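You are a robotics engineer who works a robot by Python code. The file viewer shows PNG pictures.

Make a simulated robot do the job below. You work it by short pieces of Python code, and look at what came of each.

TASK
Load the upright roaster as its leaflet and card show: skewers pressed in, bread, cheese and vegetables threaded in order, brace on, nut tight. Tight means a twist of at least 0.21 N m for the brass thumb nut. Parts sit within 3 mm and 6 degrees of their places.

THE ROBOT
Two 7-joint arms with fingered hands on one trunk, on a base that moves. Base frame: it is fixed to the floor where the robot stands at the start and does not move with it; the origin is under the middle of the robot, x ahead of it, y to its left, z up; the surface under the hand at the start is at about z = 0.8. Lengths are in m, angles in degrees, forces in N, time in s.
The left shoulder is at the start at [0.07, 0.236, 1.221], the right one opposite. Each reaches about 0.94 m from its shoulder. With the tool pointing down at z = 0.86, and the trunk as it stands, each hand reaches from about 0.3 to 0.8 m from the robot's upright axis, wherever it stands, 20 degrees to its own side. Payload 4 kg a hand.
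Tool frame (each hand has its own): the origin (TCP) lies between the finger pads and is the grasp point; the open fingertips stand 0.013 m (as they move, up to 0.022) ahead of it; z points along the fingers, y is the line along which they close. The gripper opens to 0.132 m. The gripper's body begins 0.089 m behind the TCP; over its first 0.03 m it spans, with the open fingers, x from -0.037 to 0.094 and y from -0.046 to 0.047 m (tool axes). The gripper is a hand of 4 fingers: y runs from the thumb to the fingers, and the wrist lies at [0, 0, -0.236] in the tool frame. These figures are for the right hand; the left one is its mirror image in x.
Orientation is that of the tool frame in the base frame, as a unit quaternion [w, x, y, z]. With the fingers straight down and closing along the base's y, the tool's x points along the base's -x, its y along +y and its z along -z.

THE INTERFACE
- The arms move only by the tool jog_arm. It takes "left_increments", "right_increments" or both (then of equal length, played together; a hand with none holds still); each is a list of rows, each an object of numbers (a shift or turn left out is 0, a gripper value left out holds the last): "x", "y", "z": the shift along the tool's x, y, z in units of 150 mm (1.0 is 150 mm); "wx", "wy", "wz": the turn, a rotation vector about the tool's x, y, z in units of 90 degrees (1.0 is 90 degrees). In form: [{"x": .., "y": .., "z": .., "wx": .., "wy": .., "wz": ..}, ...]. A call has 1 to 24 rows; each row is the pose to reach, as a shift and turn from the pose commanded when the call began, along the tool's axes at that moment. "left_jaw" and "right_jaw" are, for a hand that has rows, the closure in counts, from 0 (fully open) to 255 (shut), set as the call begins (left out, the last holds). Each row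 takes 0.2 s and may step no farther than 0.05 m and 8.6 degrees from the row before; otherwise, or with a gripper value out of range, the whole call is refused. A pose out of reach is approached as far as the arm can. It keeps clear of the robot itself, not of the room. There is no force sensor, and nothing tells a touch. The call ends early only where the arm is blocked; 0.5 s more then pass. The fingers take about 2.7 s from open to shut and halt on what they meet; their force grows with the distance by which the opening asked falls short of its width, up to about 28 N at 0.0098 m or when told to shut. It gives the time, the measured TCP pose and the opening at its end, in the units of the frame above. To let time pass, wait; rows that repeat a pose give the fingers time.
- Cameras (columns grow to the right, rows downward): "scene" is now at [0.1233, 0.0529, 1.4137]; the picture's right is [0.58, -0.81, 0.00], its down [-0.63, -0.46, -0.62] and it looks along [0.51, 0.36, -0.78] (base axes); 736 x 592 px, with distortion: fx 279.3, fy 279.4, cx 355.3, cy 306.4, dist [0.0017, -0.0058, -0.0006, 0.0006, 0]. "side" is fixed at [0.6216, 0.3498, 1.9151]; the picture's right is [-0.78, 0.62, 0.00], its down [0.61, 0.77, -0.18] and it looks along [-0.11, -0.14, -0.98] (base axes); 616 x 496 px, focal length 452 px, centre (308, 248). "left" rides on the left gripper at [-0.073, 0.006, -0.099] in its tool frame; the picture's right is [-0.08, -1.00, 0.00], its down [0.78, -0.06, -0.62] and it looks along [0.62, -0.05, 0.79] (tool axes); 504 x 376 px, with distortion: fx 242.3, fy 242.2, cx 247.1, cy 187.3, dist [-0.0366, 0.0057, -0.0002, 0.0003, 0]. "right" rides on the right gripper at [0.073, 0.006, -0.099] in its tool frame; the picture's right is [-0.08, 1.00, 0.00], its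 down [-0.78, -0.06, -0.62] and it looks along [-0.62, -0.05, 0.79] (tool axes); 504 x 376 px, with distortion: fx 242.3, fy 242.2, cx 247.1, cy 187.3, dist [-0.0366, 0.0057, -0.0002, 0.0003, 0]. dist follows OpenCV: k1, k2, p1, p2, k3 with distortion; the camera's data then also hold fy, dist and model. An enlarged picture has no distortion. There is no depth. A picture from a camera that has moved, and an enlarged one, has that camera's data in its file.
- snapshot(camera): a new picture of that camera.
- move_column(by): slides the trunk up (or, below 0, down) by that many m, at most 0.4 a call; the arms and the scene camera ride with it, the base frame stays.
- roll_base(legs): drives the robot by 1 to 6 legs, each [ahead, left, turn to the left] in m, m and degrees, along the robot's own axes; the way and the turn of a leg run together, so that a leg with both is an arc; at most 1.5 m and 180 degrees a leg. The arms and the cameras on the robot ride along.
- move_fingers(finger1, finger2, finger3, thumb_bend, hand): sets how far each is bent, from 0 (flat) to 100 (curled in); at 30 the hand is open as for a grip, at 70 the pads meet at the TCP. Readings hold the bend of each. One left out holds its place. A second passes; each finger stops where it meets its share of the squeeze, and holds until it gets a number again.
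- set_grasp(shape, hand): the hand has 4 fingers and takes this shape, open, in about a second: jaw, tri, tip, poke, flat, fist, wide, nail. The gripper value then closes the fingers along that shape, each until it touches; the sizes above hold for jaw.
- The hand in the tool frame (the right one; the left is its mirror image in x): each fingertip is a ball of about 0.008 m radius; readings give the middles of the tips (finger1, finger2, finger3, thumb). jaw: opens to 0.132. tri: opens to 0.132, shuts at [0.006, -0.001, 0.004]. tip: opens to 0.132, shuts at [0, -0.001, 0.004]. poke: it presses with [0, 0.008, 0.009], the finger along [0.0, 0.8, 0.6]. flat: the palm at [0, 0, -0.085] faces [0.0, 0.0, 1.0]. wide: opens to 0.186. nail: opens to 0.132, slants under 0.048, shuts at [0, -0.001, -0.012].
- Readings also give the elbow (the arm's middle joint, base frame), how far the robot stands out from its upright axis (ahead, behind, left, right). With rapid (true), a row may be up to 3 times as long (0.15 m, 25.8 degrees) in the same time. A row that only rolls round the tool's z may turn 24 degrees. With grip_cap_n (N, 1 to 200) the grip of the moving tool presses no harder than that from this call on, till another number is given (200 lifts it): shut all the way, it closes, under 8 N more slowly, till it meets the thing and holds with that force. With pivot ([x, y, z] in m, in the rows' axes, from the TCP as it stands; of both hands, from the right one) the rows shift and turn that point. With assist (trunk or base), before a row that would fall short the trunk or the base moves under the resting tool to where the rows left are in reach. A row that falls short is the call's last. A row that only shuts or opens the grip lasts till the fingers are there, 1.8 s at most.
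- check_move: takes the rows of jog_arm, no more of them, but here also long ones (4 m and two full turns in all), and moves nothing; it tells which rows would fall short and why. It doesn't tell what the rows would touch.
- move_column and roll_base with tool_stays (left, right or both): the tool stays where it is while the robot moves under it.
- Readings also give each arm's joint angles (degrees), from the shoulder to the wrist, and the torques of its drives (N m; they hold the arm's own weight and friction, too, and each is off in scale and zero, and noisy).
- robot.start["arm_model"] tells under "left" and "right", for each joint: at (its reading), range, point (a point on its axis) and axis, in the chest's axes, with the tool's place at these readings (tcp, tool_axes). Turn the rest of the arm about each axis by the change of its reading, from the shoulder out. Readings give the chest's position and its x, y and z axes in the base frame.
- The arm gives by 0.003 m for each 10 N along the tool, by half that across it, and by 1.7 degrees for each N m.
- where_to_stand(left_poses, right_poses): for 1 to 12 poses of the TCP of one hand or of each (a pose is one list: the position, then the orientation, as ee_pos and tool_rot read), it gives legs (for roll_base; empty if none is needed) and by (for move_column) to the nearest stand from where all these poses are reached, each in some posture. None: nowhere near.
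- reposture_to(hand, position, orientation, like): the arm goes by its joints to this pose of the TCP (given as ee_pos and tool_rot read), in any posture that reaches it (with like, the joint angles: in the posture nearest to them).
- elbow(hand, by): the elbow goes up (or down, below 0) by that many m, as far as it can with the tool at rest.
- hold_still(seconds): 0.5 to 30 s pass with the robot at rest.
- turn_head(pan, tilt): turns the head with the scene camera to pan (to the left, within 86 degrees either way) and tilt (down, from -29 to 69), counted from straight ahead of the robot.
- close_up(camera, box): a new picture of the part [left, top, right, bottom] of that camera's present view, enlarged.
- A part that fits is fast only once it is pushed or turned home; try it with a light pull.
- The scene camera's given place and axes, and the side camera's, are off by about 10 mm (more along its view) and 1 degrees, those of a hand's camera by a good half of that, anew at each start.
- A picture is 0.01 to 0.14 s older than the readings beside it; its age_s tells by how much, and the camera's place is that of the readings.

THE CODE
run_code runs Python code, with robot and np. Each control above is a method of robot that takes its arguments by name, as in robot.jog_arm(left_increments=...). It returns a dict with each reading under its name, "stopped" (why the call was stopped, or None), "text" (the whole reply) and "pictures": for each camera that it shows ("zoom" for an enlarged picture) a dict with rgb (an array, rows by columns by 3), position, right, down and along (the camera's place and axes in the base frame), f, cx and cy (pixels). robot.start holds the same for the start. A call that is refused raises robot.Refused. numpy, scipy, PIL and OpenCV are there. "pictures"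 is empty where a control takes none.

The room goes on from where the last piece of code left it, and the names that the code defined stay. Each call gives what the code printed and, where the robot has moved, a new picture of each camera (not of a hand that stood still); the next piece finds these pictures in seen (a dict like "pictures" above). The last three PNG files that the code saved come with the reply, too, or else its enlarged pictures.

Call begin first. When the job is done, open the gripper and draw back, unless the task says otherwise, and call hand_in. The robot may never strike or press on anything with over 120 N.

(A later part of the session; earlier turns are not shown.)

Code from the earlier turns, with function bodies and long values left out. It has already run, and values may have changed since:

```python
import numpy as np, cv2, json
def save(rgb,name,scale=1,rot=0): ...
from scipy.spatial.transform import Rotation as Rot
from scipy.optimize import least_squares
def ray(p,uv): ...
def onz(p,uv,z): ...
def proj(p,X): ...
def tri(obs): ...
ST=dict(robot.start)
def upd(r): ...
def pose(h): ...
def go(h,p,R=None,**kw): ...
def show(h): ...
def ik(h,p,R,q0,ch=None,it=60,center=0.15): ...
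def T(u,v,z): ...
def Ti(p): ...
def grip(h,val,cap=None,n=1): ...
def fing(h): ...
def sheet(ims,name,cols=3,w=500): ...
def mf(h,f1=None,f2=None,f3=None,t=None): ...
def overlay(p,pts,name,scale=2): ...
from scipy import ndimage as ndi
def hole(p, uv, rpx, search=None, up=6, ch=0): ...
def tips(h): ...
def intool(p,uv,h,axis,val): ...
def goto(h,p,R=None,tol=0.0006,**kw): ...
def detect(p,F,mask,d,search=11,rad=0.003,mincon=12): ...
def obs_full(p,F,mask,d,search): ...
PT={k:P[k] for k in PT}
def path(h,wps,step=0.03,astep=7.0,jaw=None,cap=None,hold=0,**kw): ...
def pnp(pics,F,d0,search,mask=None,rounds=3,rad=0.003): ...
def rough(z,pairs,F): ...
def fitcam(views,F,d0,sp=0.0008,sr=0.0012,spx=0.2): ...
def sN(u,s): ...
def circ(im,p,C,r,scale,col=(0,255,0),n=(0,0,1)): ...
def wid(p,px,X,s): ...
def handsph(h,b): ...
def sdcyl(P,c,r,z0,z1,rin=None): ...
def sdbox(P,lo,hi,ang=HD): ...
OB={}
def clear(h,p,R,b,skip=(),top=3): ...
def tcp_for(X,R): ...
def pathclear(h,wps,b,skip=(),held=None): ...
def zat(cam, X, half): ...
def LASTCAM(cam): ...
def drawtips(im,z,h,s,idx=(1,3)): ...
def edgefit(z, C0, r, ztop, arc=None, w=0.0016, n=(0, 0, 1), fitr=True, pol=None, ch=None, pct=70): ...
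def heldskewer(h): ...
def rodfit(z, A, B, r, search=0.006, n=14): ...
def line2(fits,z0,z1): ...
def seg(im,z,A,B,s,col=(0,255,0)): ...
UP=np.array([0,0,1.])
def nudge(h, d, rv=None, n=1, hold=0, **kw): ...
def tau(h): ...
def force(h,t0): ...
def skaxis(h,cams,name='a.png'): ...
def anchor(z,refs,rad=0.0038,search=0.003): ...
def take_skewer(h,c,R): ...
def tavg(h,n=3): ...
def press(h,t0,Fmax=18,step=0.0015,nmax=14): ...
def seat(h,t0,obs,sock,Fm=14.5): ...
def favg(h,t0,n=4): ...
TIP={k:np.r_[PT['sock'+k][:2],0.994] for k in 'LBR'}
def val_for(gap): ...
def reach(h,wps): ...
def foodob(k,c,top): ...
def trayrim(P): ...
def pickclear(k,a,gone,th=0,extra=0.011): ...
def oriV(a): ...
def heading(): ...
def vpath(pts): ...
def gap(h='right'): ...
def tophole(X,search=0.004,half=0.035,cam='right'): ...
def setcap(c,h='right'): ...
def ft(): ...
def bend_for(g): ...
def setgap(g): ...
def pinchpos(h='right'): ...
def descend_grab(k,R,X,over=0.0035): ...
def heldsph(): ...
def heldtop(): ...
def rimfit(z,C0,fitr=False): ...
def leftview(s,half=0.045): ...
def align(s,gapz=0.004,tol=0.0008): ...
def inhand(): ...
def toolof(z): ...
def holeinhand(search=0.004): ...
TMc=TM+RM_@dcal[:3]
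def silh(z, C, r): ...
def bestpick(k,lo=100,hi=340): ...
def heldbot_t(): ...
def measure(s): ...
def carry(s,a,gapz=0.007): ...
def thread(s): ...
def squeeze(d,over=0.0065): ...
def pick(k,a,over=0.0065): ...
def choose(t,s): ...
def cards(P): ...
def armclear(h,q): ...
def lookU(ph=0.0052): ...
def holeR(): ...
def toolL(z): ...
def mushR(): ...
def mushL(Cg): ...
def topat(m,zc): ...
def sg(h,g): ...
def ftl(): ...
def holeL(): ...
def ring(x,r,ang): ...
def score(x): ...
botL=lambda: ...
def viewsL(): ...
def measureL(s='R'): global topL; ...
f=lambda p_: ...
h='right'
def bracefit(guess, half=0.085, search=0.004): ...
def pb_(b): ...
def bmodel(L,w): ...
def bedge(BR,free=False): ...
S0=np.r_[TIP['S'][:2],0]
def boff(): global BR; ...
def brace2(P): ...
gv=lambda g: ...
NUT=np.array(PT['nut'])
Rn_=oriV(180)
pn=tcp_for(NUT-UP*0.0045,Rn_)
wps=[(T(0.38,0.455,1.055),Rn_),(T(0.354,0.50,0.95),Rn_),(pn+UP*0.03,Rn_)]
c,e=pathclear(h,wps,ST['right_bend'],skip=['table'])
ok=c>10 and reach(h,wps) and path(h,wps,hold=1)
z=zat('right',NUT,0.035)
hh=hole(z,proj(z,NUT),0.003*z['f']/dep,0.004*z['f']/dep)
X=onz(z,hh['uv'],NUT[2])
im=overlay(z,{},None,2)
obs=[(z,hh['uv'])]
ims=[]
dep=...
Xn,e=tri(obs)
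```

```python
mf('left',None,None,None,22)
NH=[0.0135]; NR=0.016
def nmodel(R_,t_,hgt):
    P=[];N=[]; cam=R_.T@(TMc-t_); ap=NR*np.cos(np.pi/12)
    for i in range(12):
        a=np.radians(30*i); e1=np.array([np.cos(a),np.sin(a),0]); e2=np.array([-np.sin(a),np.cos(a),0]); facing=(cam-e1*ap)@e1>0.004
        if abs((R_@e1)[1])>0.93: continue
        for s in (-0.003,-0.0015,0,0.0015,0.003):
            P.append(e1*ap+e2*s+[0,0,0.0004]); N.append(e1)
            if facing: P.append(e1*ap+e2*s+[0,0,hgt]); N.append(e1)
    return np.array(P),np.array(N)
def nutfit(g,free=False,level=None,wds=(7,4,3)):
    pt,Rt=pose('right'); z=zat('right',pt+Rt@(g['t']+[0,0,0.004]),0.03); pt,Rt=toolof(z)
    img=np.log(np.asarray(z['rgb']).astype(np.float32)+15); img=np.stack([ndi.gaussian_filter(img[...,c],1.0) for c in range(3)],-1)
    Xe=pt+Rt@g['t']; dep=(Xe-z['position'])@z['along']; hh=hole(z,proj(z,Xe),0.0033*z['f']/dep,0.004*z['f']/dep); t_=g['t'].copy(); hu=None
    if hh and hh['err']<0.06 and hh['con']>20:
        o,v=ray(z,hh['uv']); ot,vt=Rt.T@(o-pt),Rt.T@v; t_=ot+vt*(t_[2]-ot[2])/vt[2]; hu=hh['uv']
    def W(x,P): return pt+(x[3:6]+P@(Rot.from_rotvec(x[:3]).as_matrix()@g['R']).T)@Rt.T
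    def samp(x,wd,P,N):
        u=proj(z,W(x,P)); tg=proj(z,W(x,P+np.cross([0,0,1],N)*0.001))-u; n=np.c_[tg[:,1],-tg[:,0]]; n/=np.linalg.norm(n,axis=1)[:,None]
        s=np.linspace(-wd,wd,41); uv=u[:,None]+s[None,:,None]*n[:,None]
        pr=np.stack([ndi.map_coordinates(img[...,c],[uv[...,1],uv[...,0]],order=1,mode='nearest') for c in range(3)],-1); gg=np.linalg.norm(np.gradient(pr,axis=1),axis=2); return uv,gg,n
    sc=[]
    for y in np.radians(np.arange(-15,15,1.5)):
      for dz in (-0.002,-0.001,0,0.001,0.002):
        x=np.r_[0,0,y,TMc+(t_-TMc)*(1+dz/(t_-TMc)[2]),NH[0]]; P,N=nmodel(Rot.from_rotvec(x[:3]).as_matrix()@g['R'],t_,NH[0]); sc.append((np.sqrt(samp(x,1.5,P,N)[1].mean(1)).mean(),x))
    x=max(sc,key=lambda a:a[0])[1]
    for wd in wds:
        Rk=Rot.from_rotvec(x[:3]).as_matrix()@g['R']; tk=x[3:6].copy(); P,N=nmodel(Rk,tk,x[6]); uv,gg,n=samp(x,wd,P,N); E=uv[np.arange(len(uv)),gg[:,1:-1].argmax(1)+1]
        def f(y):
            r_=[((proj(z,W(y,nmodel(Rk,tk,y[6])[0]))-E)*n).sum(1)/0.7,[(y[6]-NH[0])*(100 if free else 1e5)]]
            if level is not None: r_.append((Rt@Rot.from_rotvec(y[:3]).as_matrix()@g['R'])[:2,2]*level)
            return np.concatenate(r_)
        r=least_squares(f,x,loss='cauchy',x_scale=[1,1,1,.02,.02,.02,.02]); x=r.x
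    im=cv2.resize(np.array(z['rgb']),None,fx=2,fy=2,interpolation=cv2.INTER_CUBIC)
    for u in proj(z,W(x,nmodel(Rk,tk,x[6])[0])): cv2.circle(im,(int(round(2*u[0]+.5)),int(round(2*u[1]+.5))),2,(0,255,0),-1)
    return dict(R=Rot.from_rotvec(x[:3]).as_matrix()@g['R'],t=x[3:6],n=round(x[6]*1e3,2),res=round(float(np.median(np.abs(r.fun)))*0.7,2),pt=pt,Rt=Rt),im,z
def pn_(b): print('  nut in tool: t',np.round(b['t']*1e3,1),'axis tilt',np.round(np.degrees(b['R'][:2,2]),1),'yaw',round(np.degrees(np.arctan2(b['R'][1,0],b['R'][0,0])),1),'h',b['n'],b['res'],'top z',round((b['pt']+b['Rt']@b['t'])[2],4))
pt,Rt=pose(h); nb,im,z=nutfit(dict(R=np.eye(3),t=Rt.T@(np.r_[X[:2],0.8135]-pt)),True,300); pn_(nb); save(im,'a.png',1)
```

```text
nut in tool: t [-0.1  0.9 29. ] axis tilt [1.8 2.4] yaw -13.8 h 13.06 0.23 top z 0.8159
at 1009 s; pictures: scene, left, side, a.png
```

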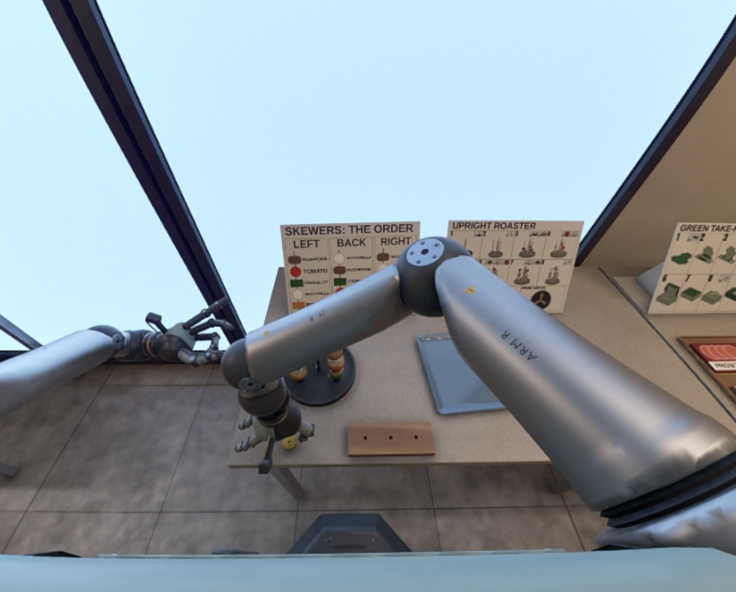

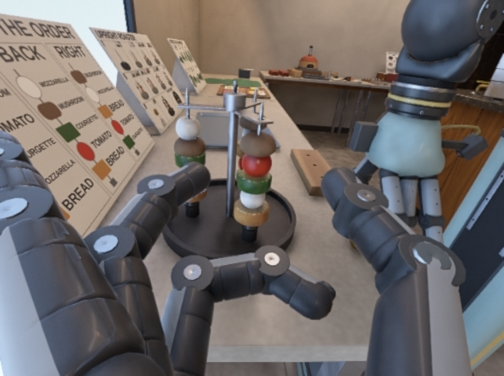

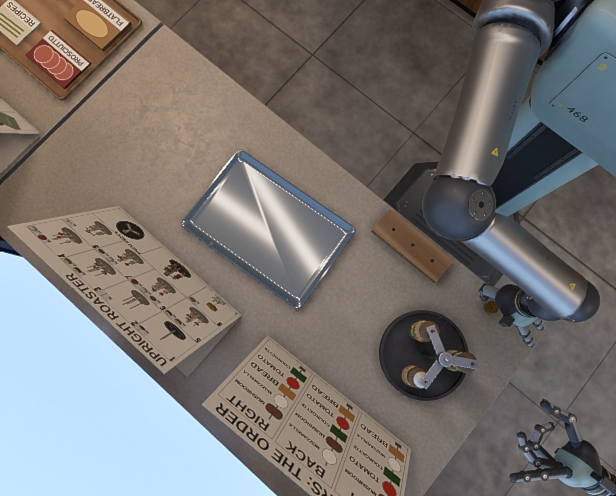

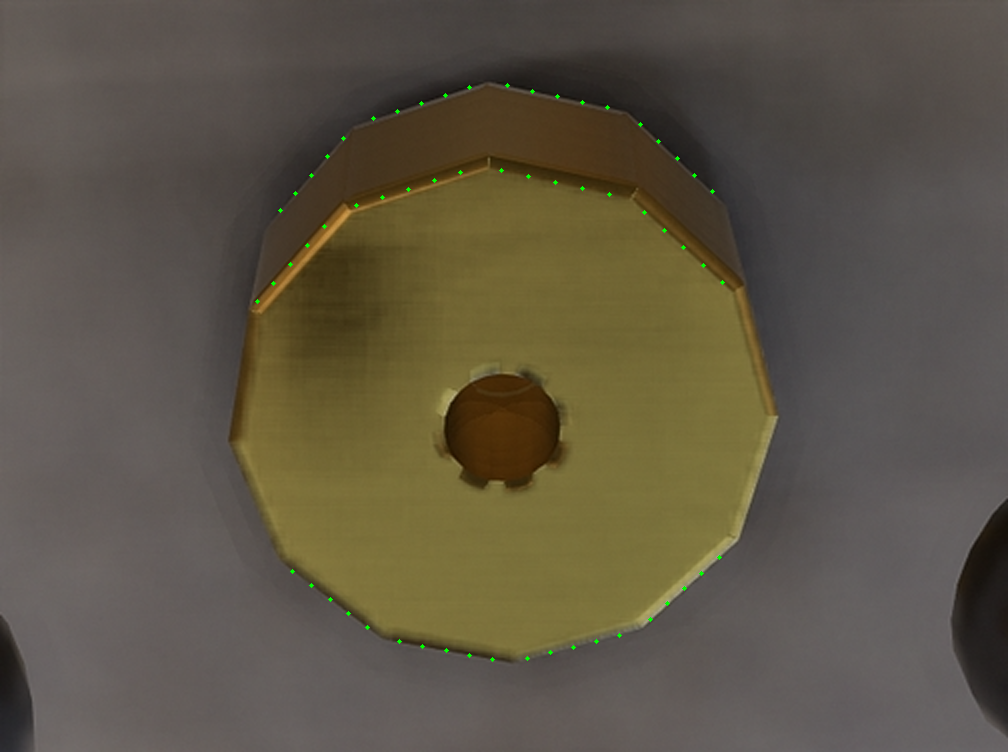

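```python
NR=0.0165; NH[0]=0.0125
mf('left',None,None,None,15); mf('left',None,None,None,15); fing('left')
pt,Rt=pose(h); nb,im,z=nutfit(dict(R=Rot.from_euler('z',-13.8,degrees=True).as_matrix(),t=Rt.T@(np.r_[X[:2],0.8125]-pt)),True,3000); pn_(nb)
Xn=nb['pt']+nb['Rt']@nb['t']; Rn_=oriV(180+13.8); Rc=pose(h)[1]
dt=np.r_[(Xn-nb['pt'])[:2],0.8215-pose(h)[0][2]]; nudge(h,dt,rv=np.degrees(Rot.from_matrix(Rn_@Rc.T).as_rotvec()),n=6,hold=2)
pt,Rt=pose(h); nb,im,z=nutfit(dict(R=np.eye(3),t=Rt.T@(Xn-pt)),True,3000); pn_(nb); show(h)
zl=zat('left',Xn,0.04); il=overlay(zl,{},None,1); circ(il,zl,np.r_[Xn[:2],0.8],0.0165,1); circ(il,zl,np.r_[Xn[:2],0.812],0.0165,1)
sheet([im,il,zl['rgb']],'a.png',2,700)
```

```text
fingers gap 0.1751 [0.0, 54.0, 100.0, 31.0] [[-0.0226, 0.1058, -0.0161], [-0.0001, 0.0358, 0.0055], [0.0234, -0.0217, -0.0442], [-0.0011, -0.0823, 0.0007]]
  nut in tool: t [-2.3  1.1 33.5] axis tilt [1.7 0.6] yaw -13.4 h 13.97 0.22 top z 0.8114
  nut in tool: t [2.  0.4 8.5] axis tilt [-0.2 -0. ] yaw 0.2 h 12.81 0.27 top z 0.8132
right [0.2489 0.5705 0.8229] (np.float64(-155.04), np.float64(0.25), np.float64(-0.06)) gap 0.046 q [80.4, -15.5, -115.1, 85.6, -66.7, -7.4, 87.5] t 1014.2
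at 1014 s; pictures: scene, right, left, side, a.png
```

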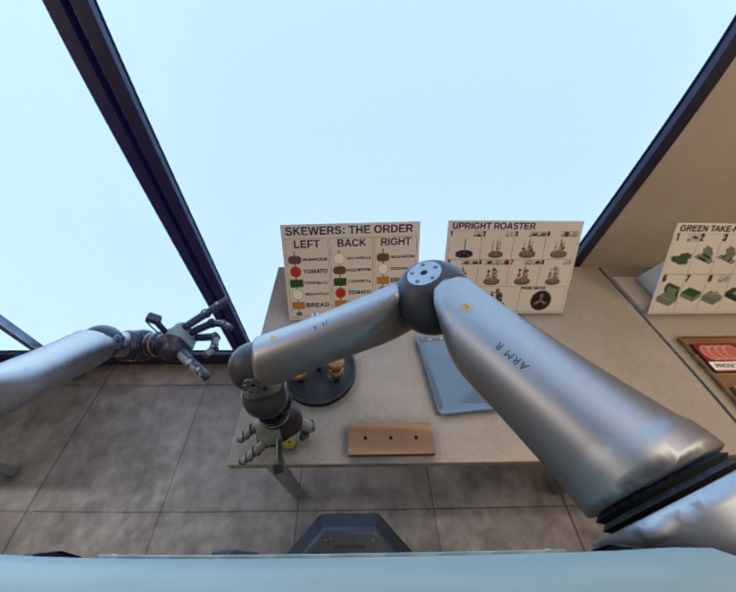

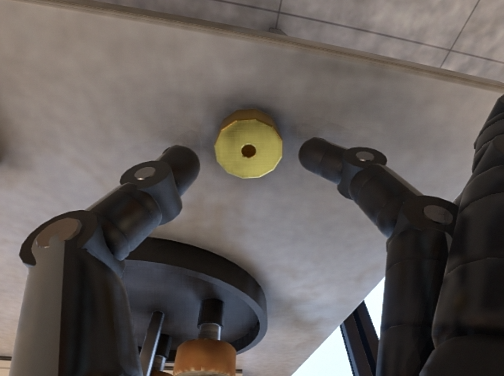

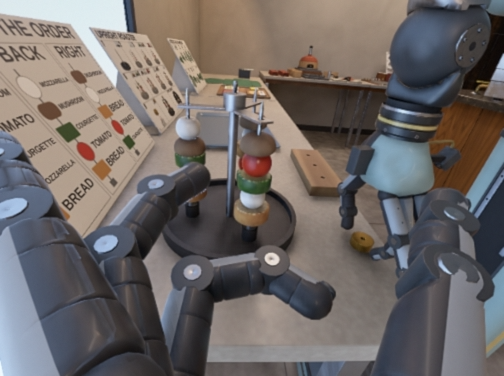

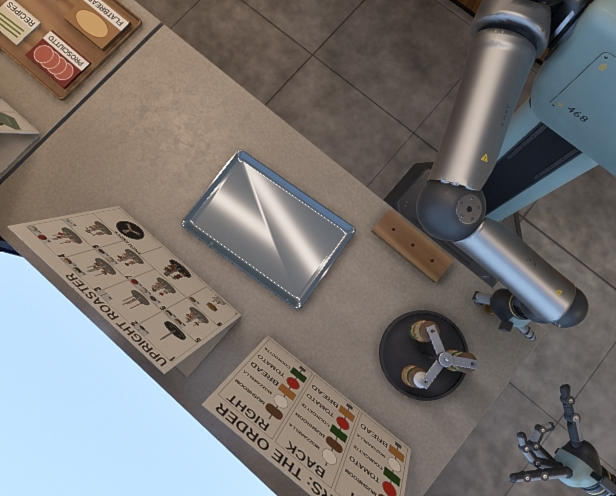

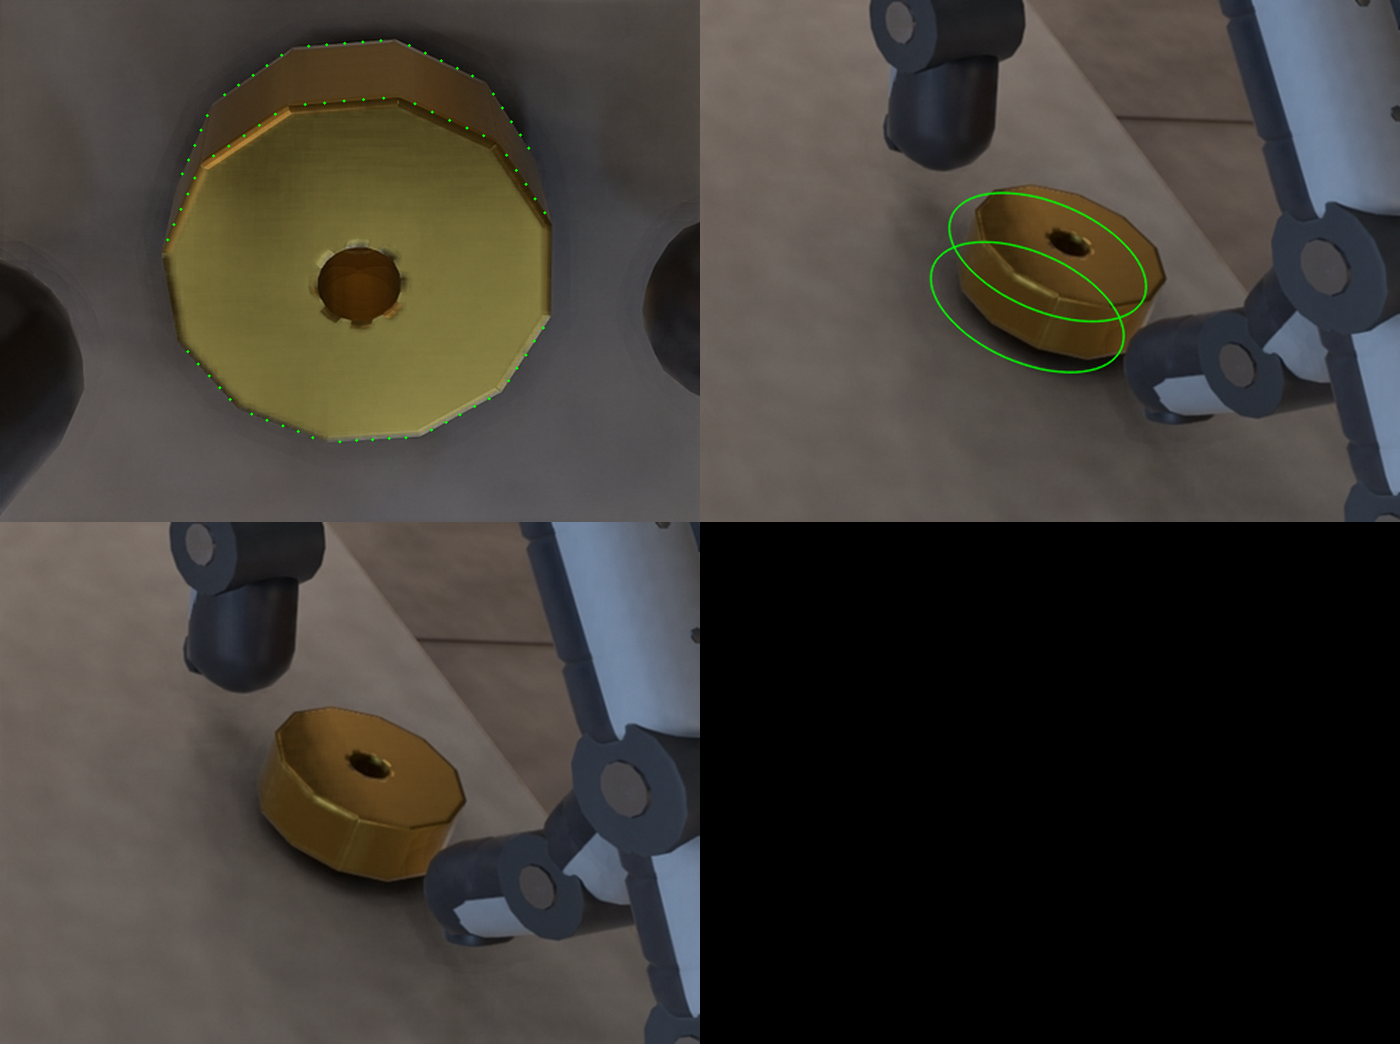

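```python
NR=0.016; NH[0]=0.0124; g=dict(R=np.eye(3),t=np.array([0.0037,0.0005,0.0054])); tgt=np.array([0,0.0003,-0.0003])
for it in range(5):
    nb,im,z=nutfit(g,False,3000); pn_(nb); dt=nb['t']-tgt; dt[2]=0.5*(dt[2]+(pose(h)[0][2]-0.8163))
    if (np.hypot(*dt[:2])<0.0006 and abs(dt[2])<0.0008) or it==4: break
    nudge(h,pose(h)[1]@dt*0.85,n=3,hold=2); g=dict(R=nb['R'],t=nb['t']-dt*0.85)
show(h); sheet([im,zat('left',Xn,0.04)['rgb']],'a.png',2,700)
```

```text
nut in tool: t [3.7 0.5 5.5] axis tilt [-0.2 -0. ] yaw 0.0 h 12.4 0.23 top z 0.8162
  nut in tool: t [ 1.2  1.  -0.5] axis tilt [-0.3  0.1] yaw 0.1 h 12.4 0.35 top z 0.8164
  nut in tool: t [-0.6  0.7 -0.2] axis tilt [-0.2 -0.1] yaw 0.3 h 12.4 0.32 top z 0.8165
  nut in tool: t [ 0.8  0.1 -1.8] axis tilt [-0.2  0. ] yaw 0.2 h 12.4 0.18 top z 0.8155
  nut in tool: t [ 0.3  0.7 -0.1] axis tilt [-0.2  0.1] yaw 0.1 h 12.4 0.27 top z 0.8154
right [0.2462 0.5701 0.817 ] (np.float64(-155.04), np.float64(0.25), np.float64(-0.06)) gap 0.046 q [79.7, -15.6, -115.6, 85.5, -66.5, -8.0, 87.5] t 1018.6
at 1019 s; pictures: scene, right, side, a.png
```

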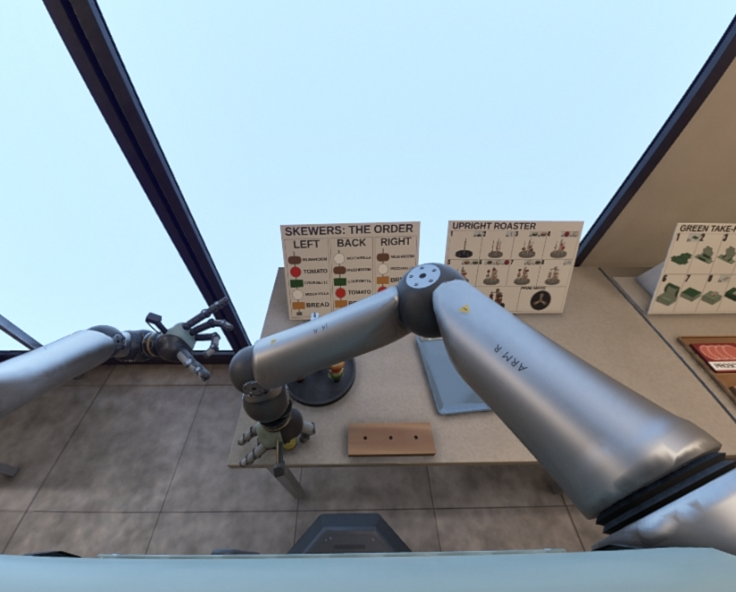

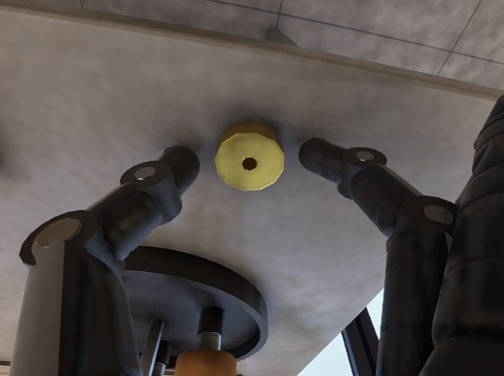

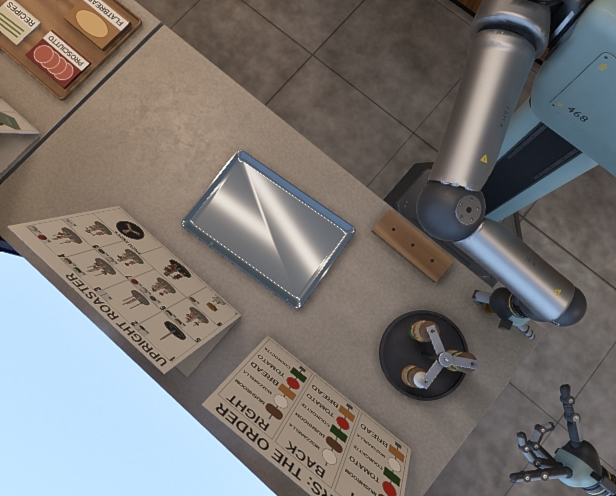

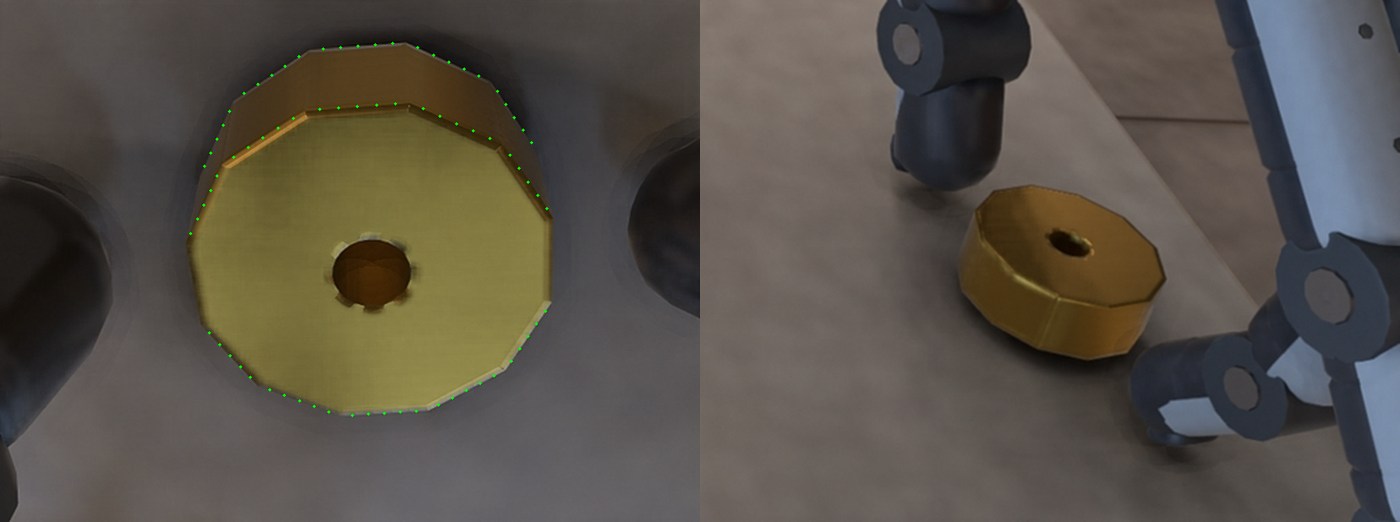

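```python
grip(h,gv(0.035),cap=10); grip(h,gv(0.020),cap=10); upd(robot.hold_still(seconds=0.6)); fing(h)
nb,im,z=nutfit(nb); pn_(nb)
nudge(h,UP*0.007,n=4,hold=1)
for i in range(3):
    upd(robot.hold_still(seconds=1.5)); nb,im,z=nutfit(nb); pn_(nb)
fing(h); sheet([im,zat('left',Xn,0.04)['rgb']],'a.png',2,700)
```

```text
tip gap 0.0279 [21.0, 62.0, 17.0, 61.0] [[0.0233, 0.0829, 0.0013], [0.0006, 0.0212, 0.0054], [-0.0234, 0.0876, 0.0], [0.0003, -0.0228, 0.0036]]
  nut in tool: t [ 0.6  0.  -0.6] axis tilt [-0.1 -0.5] yaw -0.3 h 12.4 0.19 top z 0.8156
  nut in tool: t [ 0.6  0.1 -0.5] axis tilt [ 0.  -0.6] yaw -0.1 h 12.4 0.19 top z 0.8249
  nut in tool: t [ 0.6  0.1 -0.5] axis tilt [-0.1 -0.6] yaw -0.2 h 12.4 0.15 top z 0.8249
  nut in tool: t [ 0.6  0.1 -0.5] axis tilt [-0.  -0.6] yaw -0.2 h 12.4 0.21 top z 0.8249
tip gap 0.0279 [26.0, 62.0, 17.0, 61.0] [[0.0231, 0.0788, 0.0042], [0.0006, 0.0212, 0.0054], [-0.0234, 0.0876, 0.0], [0.0003, -0.0228, 0.0036]]
at 1027 s; pictures: scene, right, side, a.png
```

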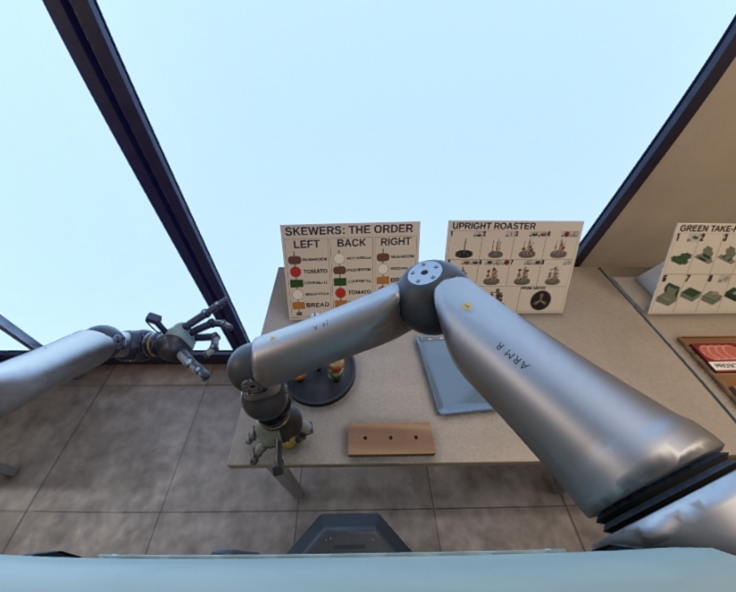

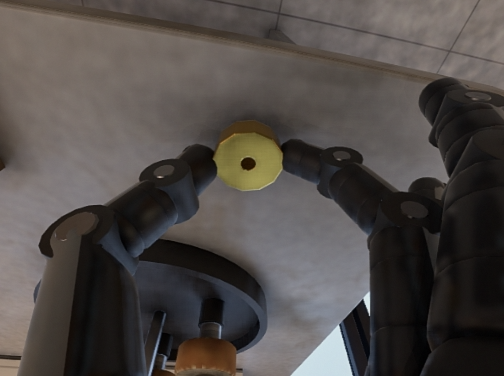

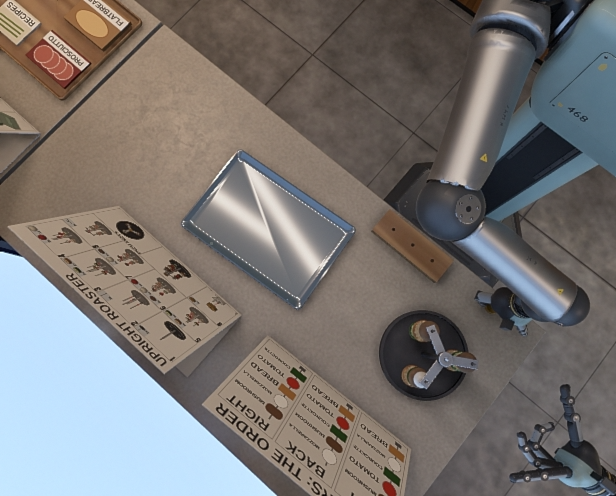

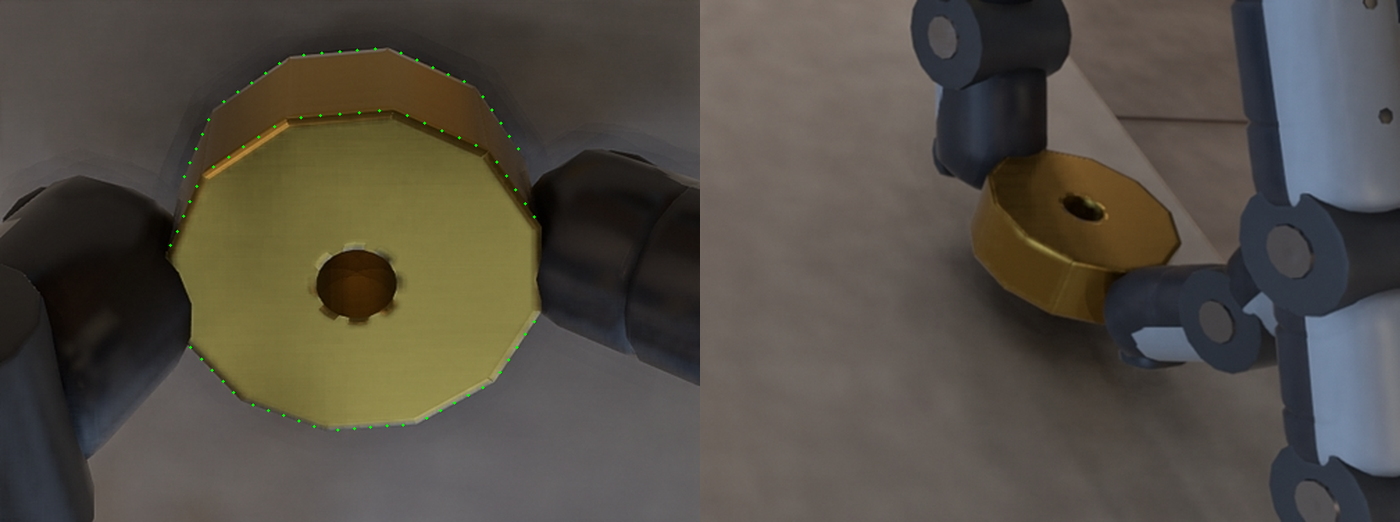

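```python
OB.pop('nut',None); NB=dict(R=nb['R'],t=nb['t'])
Rf=oriV(360); p1=TIP['S']+UP*(0.008+0.016)-Rf@NB['t']; p0=pose(h)[0]
wps=vpath([(np.r_[p0[:2],0.95],194),(np.r_[(0.8*p0+0.2*p1)[:2],1.055],200),(np.r_[p1[:2],1.055],230),(np.r_[p1[:2],1.05],360)])
heldN=np.array([list(NB['t']+[0,0,0.006])+[0.0175]])
c,e=pathclear(h,wps,ST['right_bend'],held=heldN,skip=['table']); ok=c>10 and reach(h,wps) and path(h,wps,step=0.02,astep=7,hold=1); print(ok)
nb,im,z=nutfit(nb); pn_(nb)
ok=ok and go(h,p1,Rf,step=0.006,hold=2); show(h); nb,im,z=nutfit(nb); pn_(nb)
sheet([im,zat('left',TIP['S']+UP*0.005,0.04)['rgb'],zat('scene',TIP['S']+UP*0.005,0.04)['rgb'],zat('right',S0+UP*0.995,0.06)['rgb']],'a.png',2,700)
```

```text
clear [(21.0, 'post', 'held', 86), (35.0, 'brace2', 'held', 86), (50.2, 'skL', 'held', 37), (57.6, 'skB', 'held', 86)] ikerr 0.0 margin 8 elbow z 1.25
True
  nut in tool: t [ 0.6  0.  -0.4] axis tilt [-0.5 -0.4] yaw -0.3 h 12.4 0.22 top z 1.0507
right [0.4444 0.5518 1.028 ] (np.float64(11.36), np.float64(0.13), np.float64(-0.1)) gap 0.0278 q [116.7, -10.3, -126.1, 79.5, -53.2, 32.5, -88.4] t 1038.8
  nut in tool: t [ 0.7  0.  -0.5] axis tilt [-0.3 -0.7] yaw -0.3 h 12.4 0.18 top z 1.0288
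at 1039 s; pictures: scene, right, side, a.png
```

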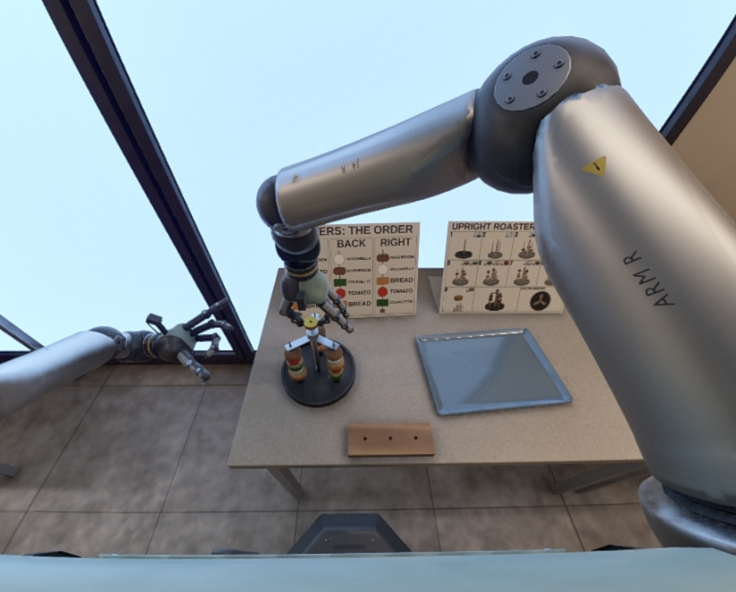

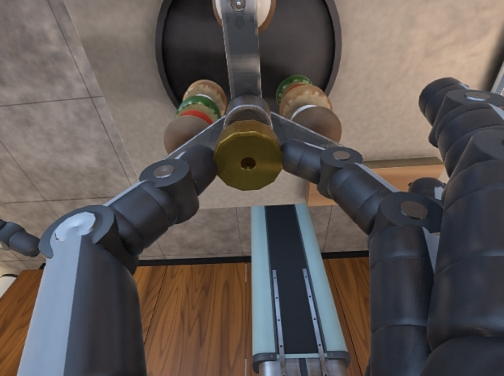

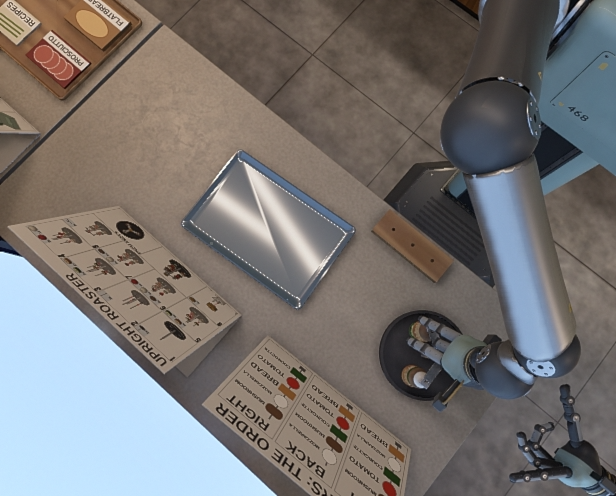

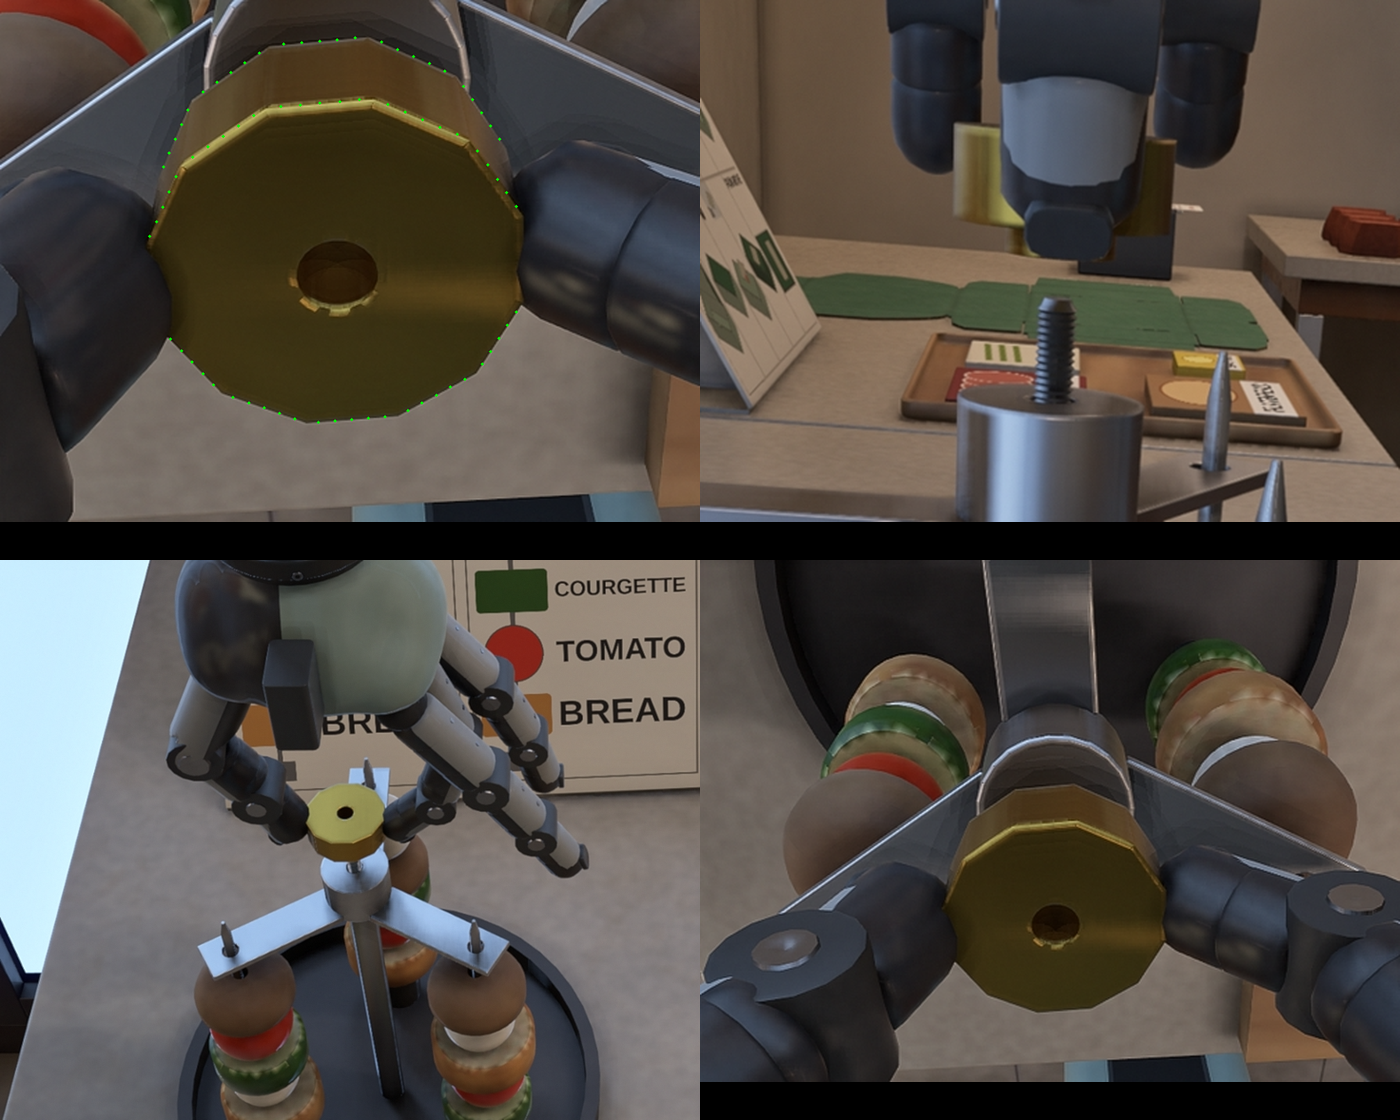

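```python
def noff():
    global nb
    nb,im,z=nutfit(nb); pn_(nb); Nt=nb['pt']+nb['Rt']@nb['t']; ax=-(nb['Rt']@nb['R'])[:,2]; zt=0.5*(Nt[2]+(pose(h)[0]+pose(h)[1]@nb['t'])[2]); Nt=np.r_[Nt[:2],zt]
    zl=zat('left',S0+UP*1.005,0.04); A,B_,lat2=rodfit(zl,S0+UP*0.994,S0+UP*1.002,0.00265,search=0.004,n=10) if zt>1.0185 else rodfit(zl,S0+UP*0.93,S0+UP*0.96,0.006,search=0.004,n=10); Sx=0.5*(A+B_)
    A2,B2,_=rodfit(zl,Nt-UP*0.011,Nt-UP*0.002,0.0157,search=0.004,n=8); Hx=0.5*(A2+B2); o2=(Hx-ax*0.0095-Sx)@lat2
    il=overlay(zl,{},None,2); seg(il,zl,A,B_,2); seg(il,zl,A2,B2,2)
    zs=zat('scene',S0+UP*0.97,0.04); A,B_,lat1=rodfit(zs,S0+UP*0.87,S0+UP*0.955,0.006,search=0.005); dep=(Nt-zs['position'])@zs['along']
    hh=hole(zs,proj(zs,Nt),0.0034*zs['f']/dep,0.005*zs['f']/dep); Ps=B_*[1,1,0]+UP*zt; o1=(onz(zs,hh['uv'],zt)-ax*0.016-Ps)@lat1
    isc=overlay(zs,{'n':onz(zs,hh['uv'],zt)},None,2); seg(isc,zs,A,B_,2); seg(isc,zs,B_,Ps,2,(255,0,255))
    off=np.linalg.solve(np.array([lat1[:2],lat2[:2]]),[o1,o2]); gz=zt-0.016-TIP['S'][2]
    print('  offset',np.round(off*1e3,2),'(scene',round(o1*1e3,2),'left',round(o2*1e3,2),') by world',np.round((Nt-ax*0.016-TIP['S'])*1e3,1),'gap',round(gz*1e3,1),'tilt',np.round(np.degrees(ax[:2]),1)); return off,gz,[im,il,isc[300:900,400:1100]]
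off,gz,ims=noff()
for it in range(6):
    if np.linalg.norm(off)<0.0005 and abs(gz-0.003)<0.0012: break
    nudge(h,np.r_[-off*0.8,(0.003-gz)*0.8],n=2,hold=2); off,gz,ims=noff()
sheet(ims,'a.png',3,520)
```

```text
nut in tool: t [ 0.7  0.  -0.5] axis tilt [-0.3 -0.7] yaw -0.3 h 12.4 0.17 top z 1.0288
  offset [-0.2   0.51] (scene 0.55 left -0.09 ) by world [ 0.3 -0.5  6.8] gap 6.8 tilt [ 0.3 -0.7]
  nut in tool: t [ 0.7  0.  -0.4] axis tilt [-0.4 -0.4] yaw -0.5 h 12.4 0.21 top z 1.0261
  offset [-0.35  0.86] (scene 0.93 left -0.18 ) by world [ 0.  -0.   5.2] gap 5.2 tilt [ 0.4 -0.4]
  nut in tool: t [ 0.7  0.  -0.5] axis tilt [-0.3 -0.5] yaw -0.5 h 12.4 0.2 top z 1.0229
  offset [0.77 0.09] (scene -0.22 left 0.78 ) by world [ 1.3 -0.9  2.3] gap 2.3 tilt [ 0.3 -0.5]
  nut in tool: t [ 0.7  0.  -0.4] axis tilt [-0.4 -0.5] yaw -0.4 h 12.4 0.18 top z 1.0236
  offset [0.58 0.49] (scene 0.22 left 0.67 ) by world [ 0.2 -0.2  2.8] gap 2.8 tilt [ 0.4 -0.5]
  nut in tool: t [ 0.7  0.  -0.5] axis tilt [-0.3 -0.5] yaw -0.5 h 12.4 0.17 top z 1.0254
  offset [-0.24 -0.04] (scene 0.06 left -0.25 ) by world [-1.5 -0.2  3.7] gap 3.7 tilt [ 0.4 -0.6]
at 1043 s; pictures: scene, right, side, a.png
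```

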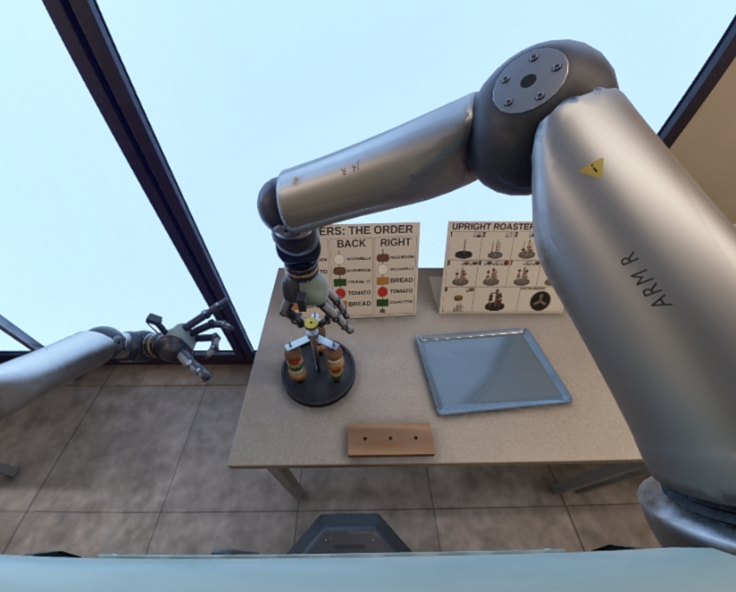

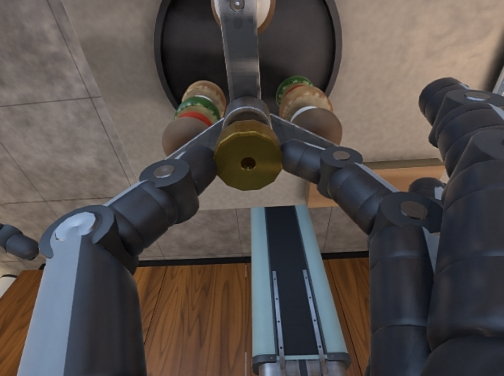

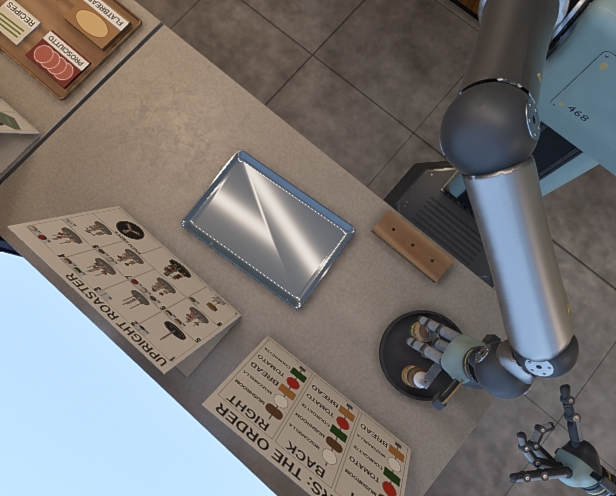

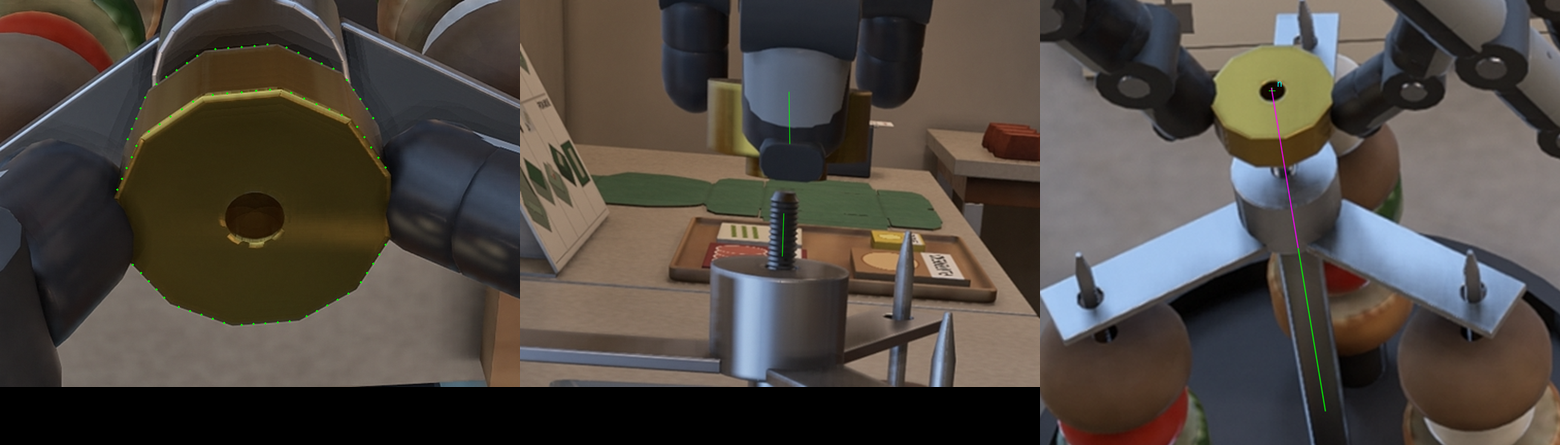

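```python
t0=tavg(h,4); ims=[]; z0=pose(h)[0][2]
for i,dz in enumerate((0.004,0.002,0.002,0.002)):
    nudge(h,[0,0,-dz],n=3,hold=2); off,gz,im3=noff(); F=favg(h,t0,3); print('   F',F,'dz',round((pose(h)[0][2]-z0)*1e3,1)); ims.append(im3[1][100:650,200:800])
    if F[2]>3 or nb['t'][2]<-0.0012 or np.abs(nb['R'][:2,2]).max()>0.04: break
sheet(ims,'a.png',4,380)
```

```text
nut in tool: t [ 0.7  0.  -0.4] axis tilt [-0.3 -0.7] yaw -0.2 h 12.4 0.15 top z 1.0193
  offset [-0.57 -0.37] (scene -0.11 left -0.63 ) by world [-0.9 -0.7 -1.5] gap -1.5 tilt [ 0.4 -0.8]
   F [-0.5  0.   1. ] dz -4.1
  nut in tool: t [ 0.4 -0.2 -0.8] axis tilt [1.9 0.4] yaw -1.4 h 12.4 0.53 top z 1.0196
  offset [ 0.65 -0.9 ] (scene -1.08 left 0.47 ) by world [ 0.4 -1.7 -2.2] gap -2.2 tilt [-1.9 -0. ]
   F [-0.3  0.3 -0.1] dz -6.4
  nut in tool: t [ 0.7  0.6 -0.3] axis tilt [-0.3 -1.2] yaw -0.4 h 12.4 0.17 top z 1.0171
Traceback (most recent call last):
  File "code139", line 3, in <module>
    nudge(h,[0,0,-dz],n=3,hold=2); off,gz,im3=noff(); F=favg(h,t0,3); print('   F',F,'dz',round((pose(h)[0][2]-z0)*1e3,1)); ims.append(im3[1][100:650,200:800])
                                              ~~~~^^
  File "code138", line 4, in noff
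    zl=zat('left',S0+UP*1.005,0.04); A,B_,lat2=rodfit(zl,S0+UP*0.994,S0+UP*1.002,0.00265,search=0.004,n=10) if zt>1.0185 else rodfit(zl,S0+UP*0.93,S0+UP*0.96,0.006,search=0.004,n=10); Sx=0.5*(A+B_)
                                                                                                                              ~~~~~~^^^^^^^^^^^^^^^^^^^^^^^^^^^^^^^^^^^^^^^^^^^^^^^^^^
  File "code37", line 21, in rodfit
    sc=rows[np.arange(len(ss))[None,:],idx].sum(1); j=sc.argmax()
       ~~~~^^^^^^^^^^^^^^^^^^^^^^^^^^^^^^^^
IndexError: too many indices for array: array is 1-dimensional, but 2 were indexed
at 1049 s; pictures: scene, right, side, 2158_zoom.png, 2163_zoom.png, 2165_zoom.png
```

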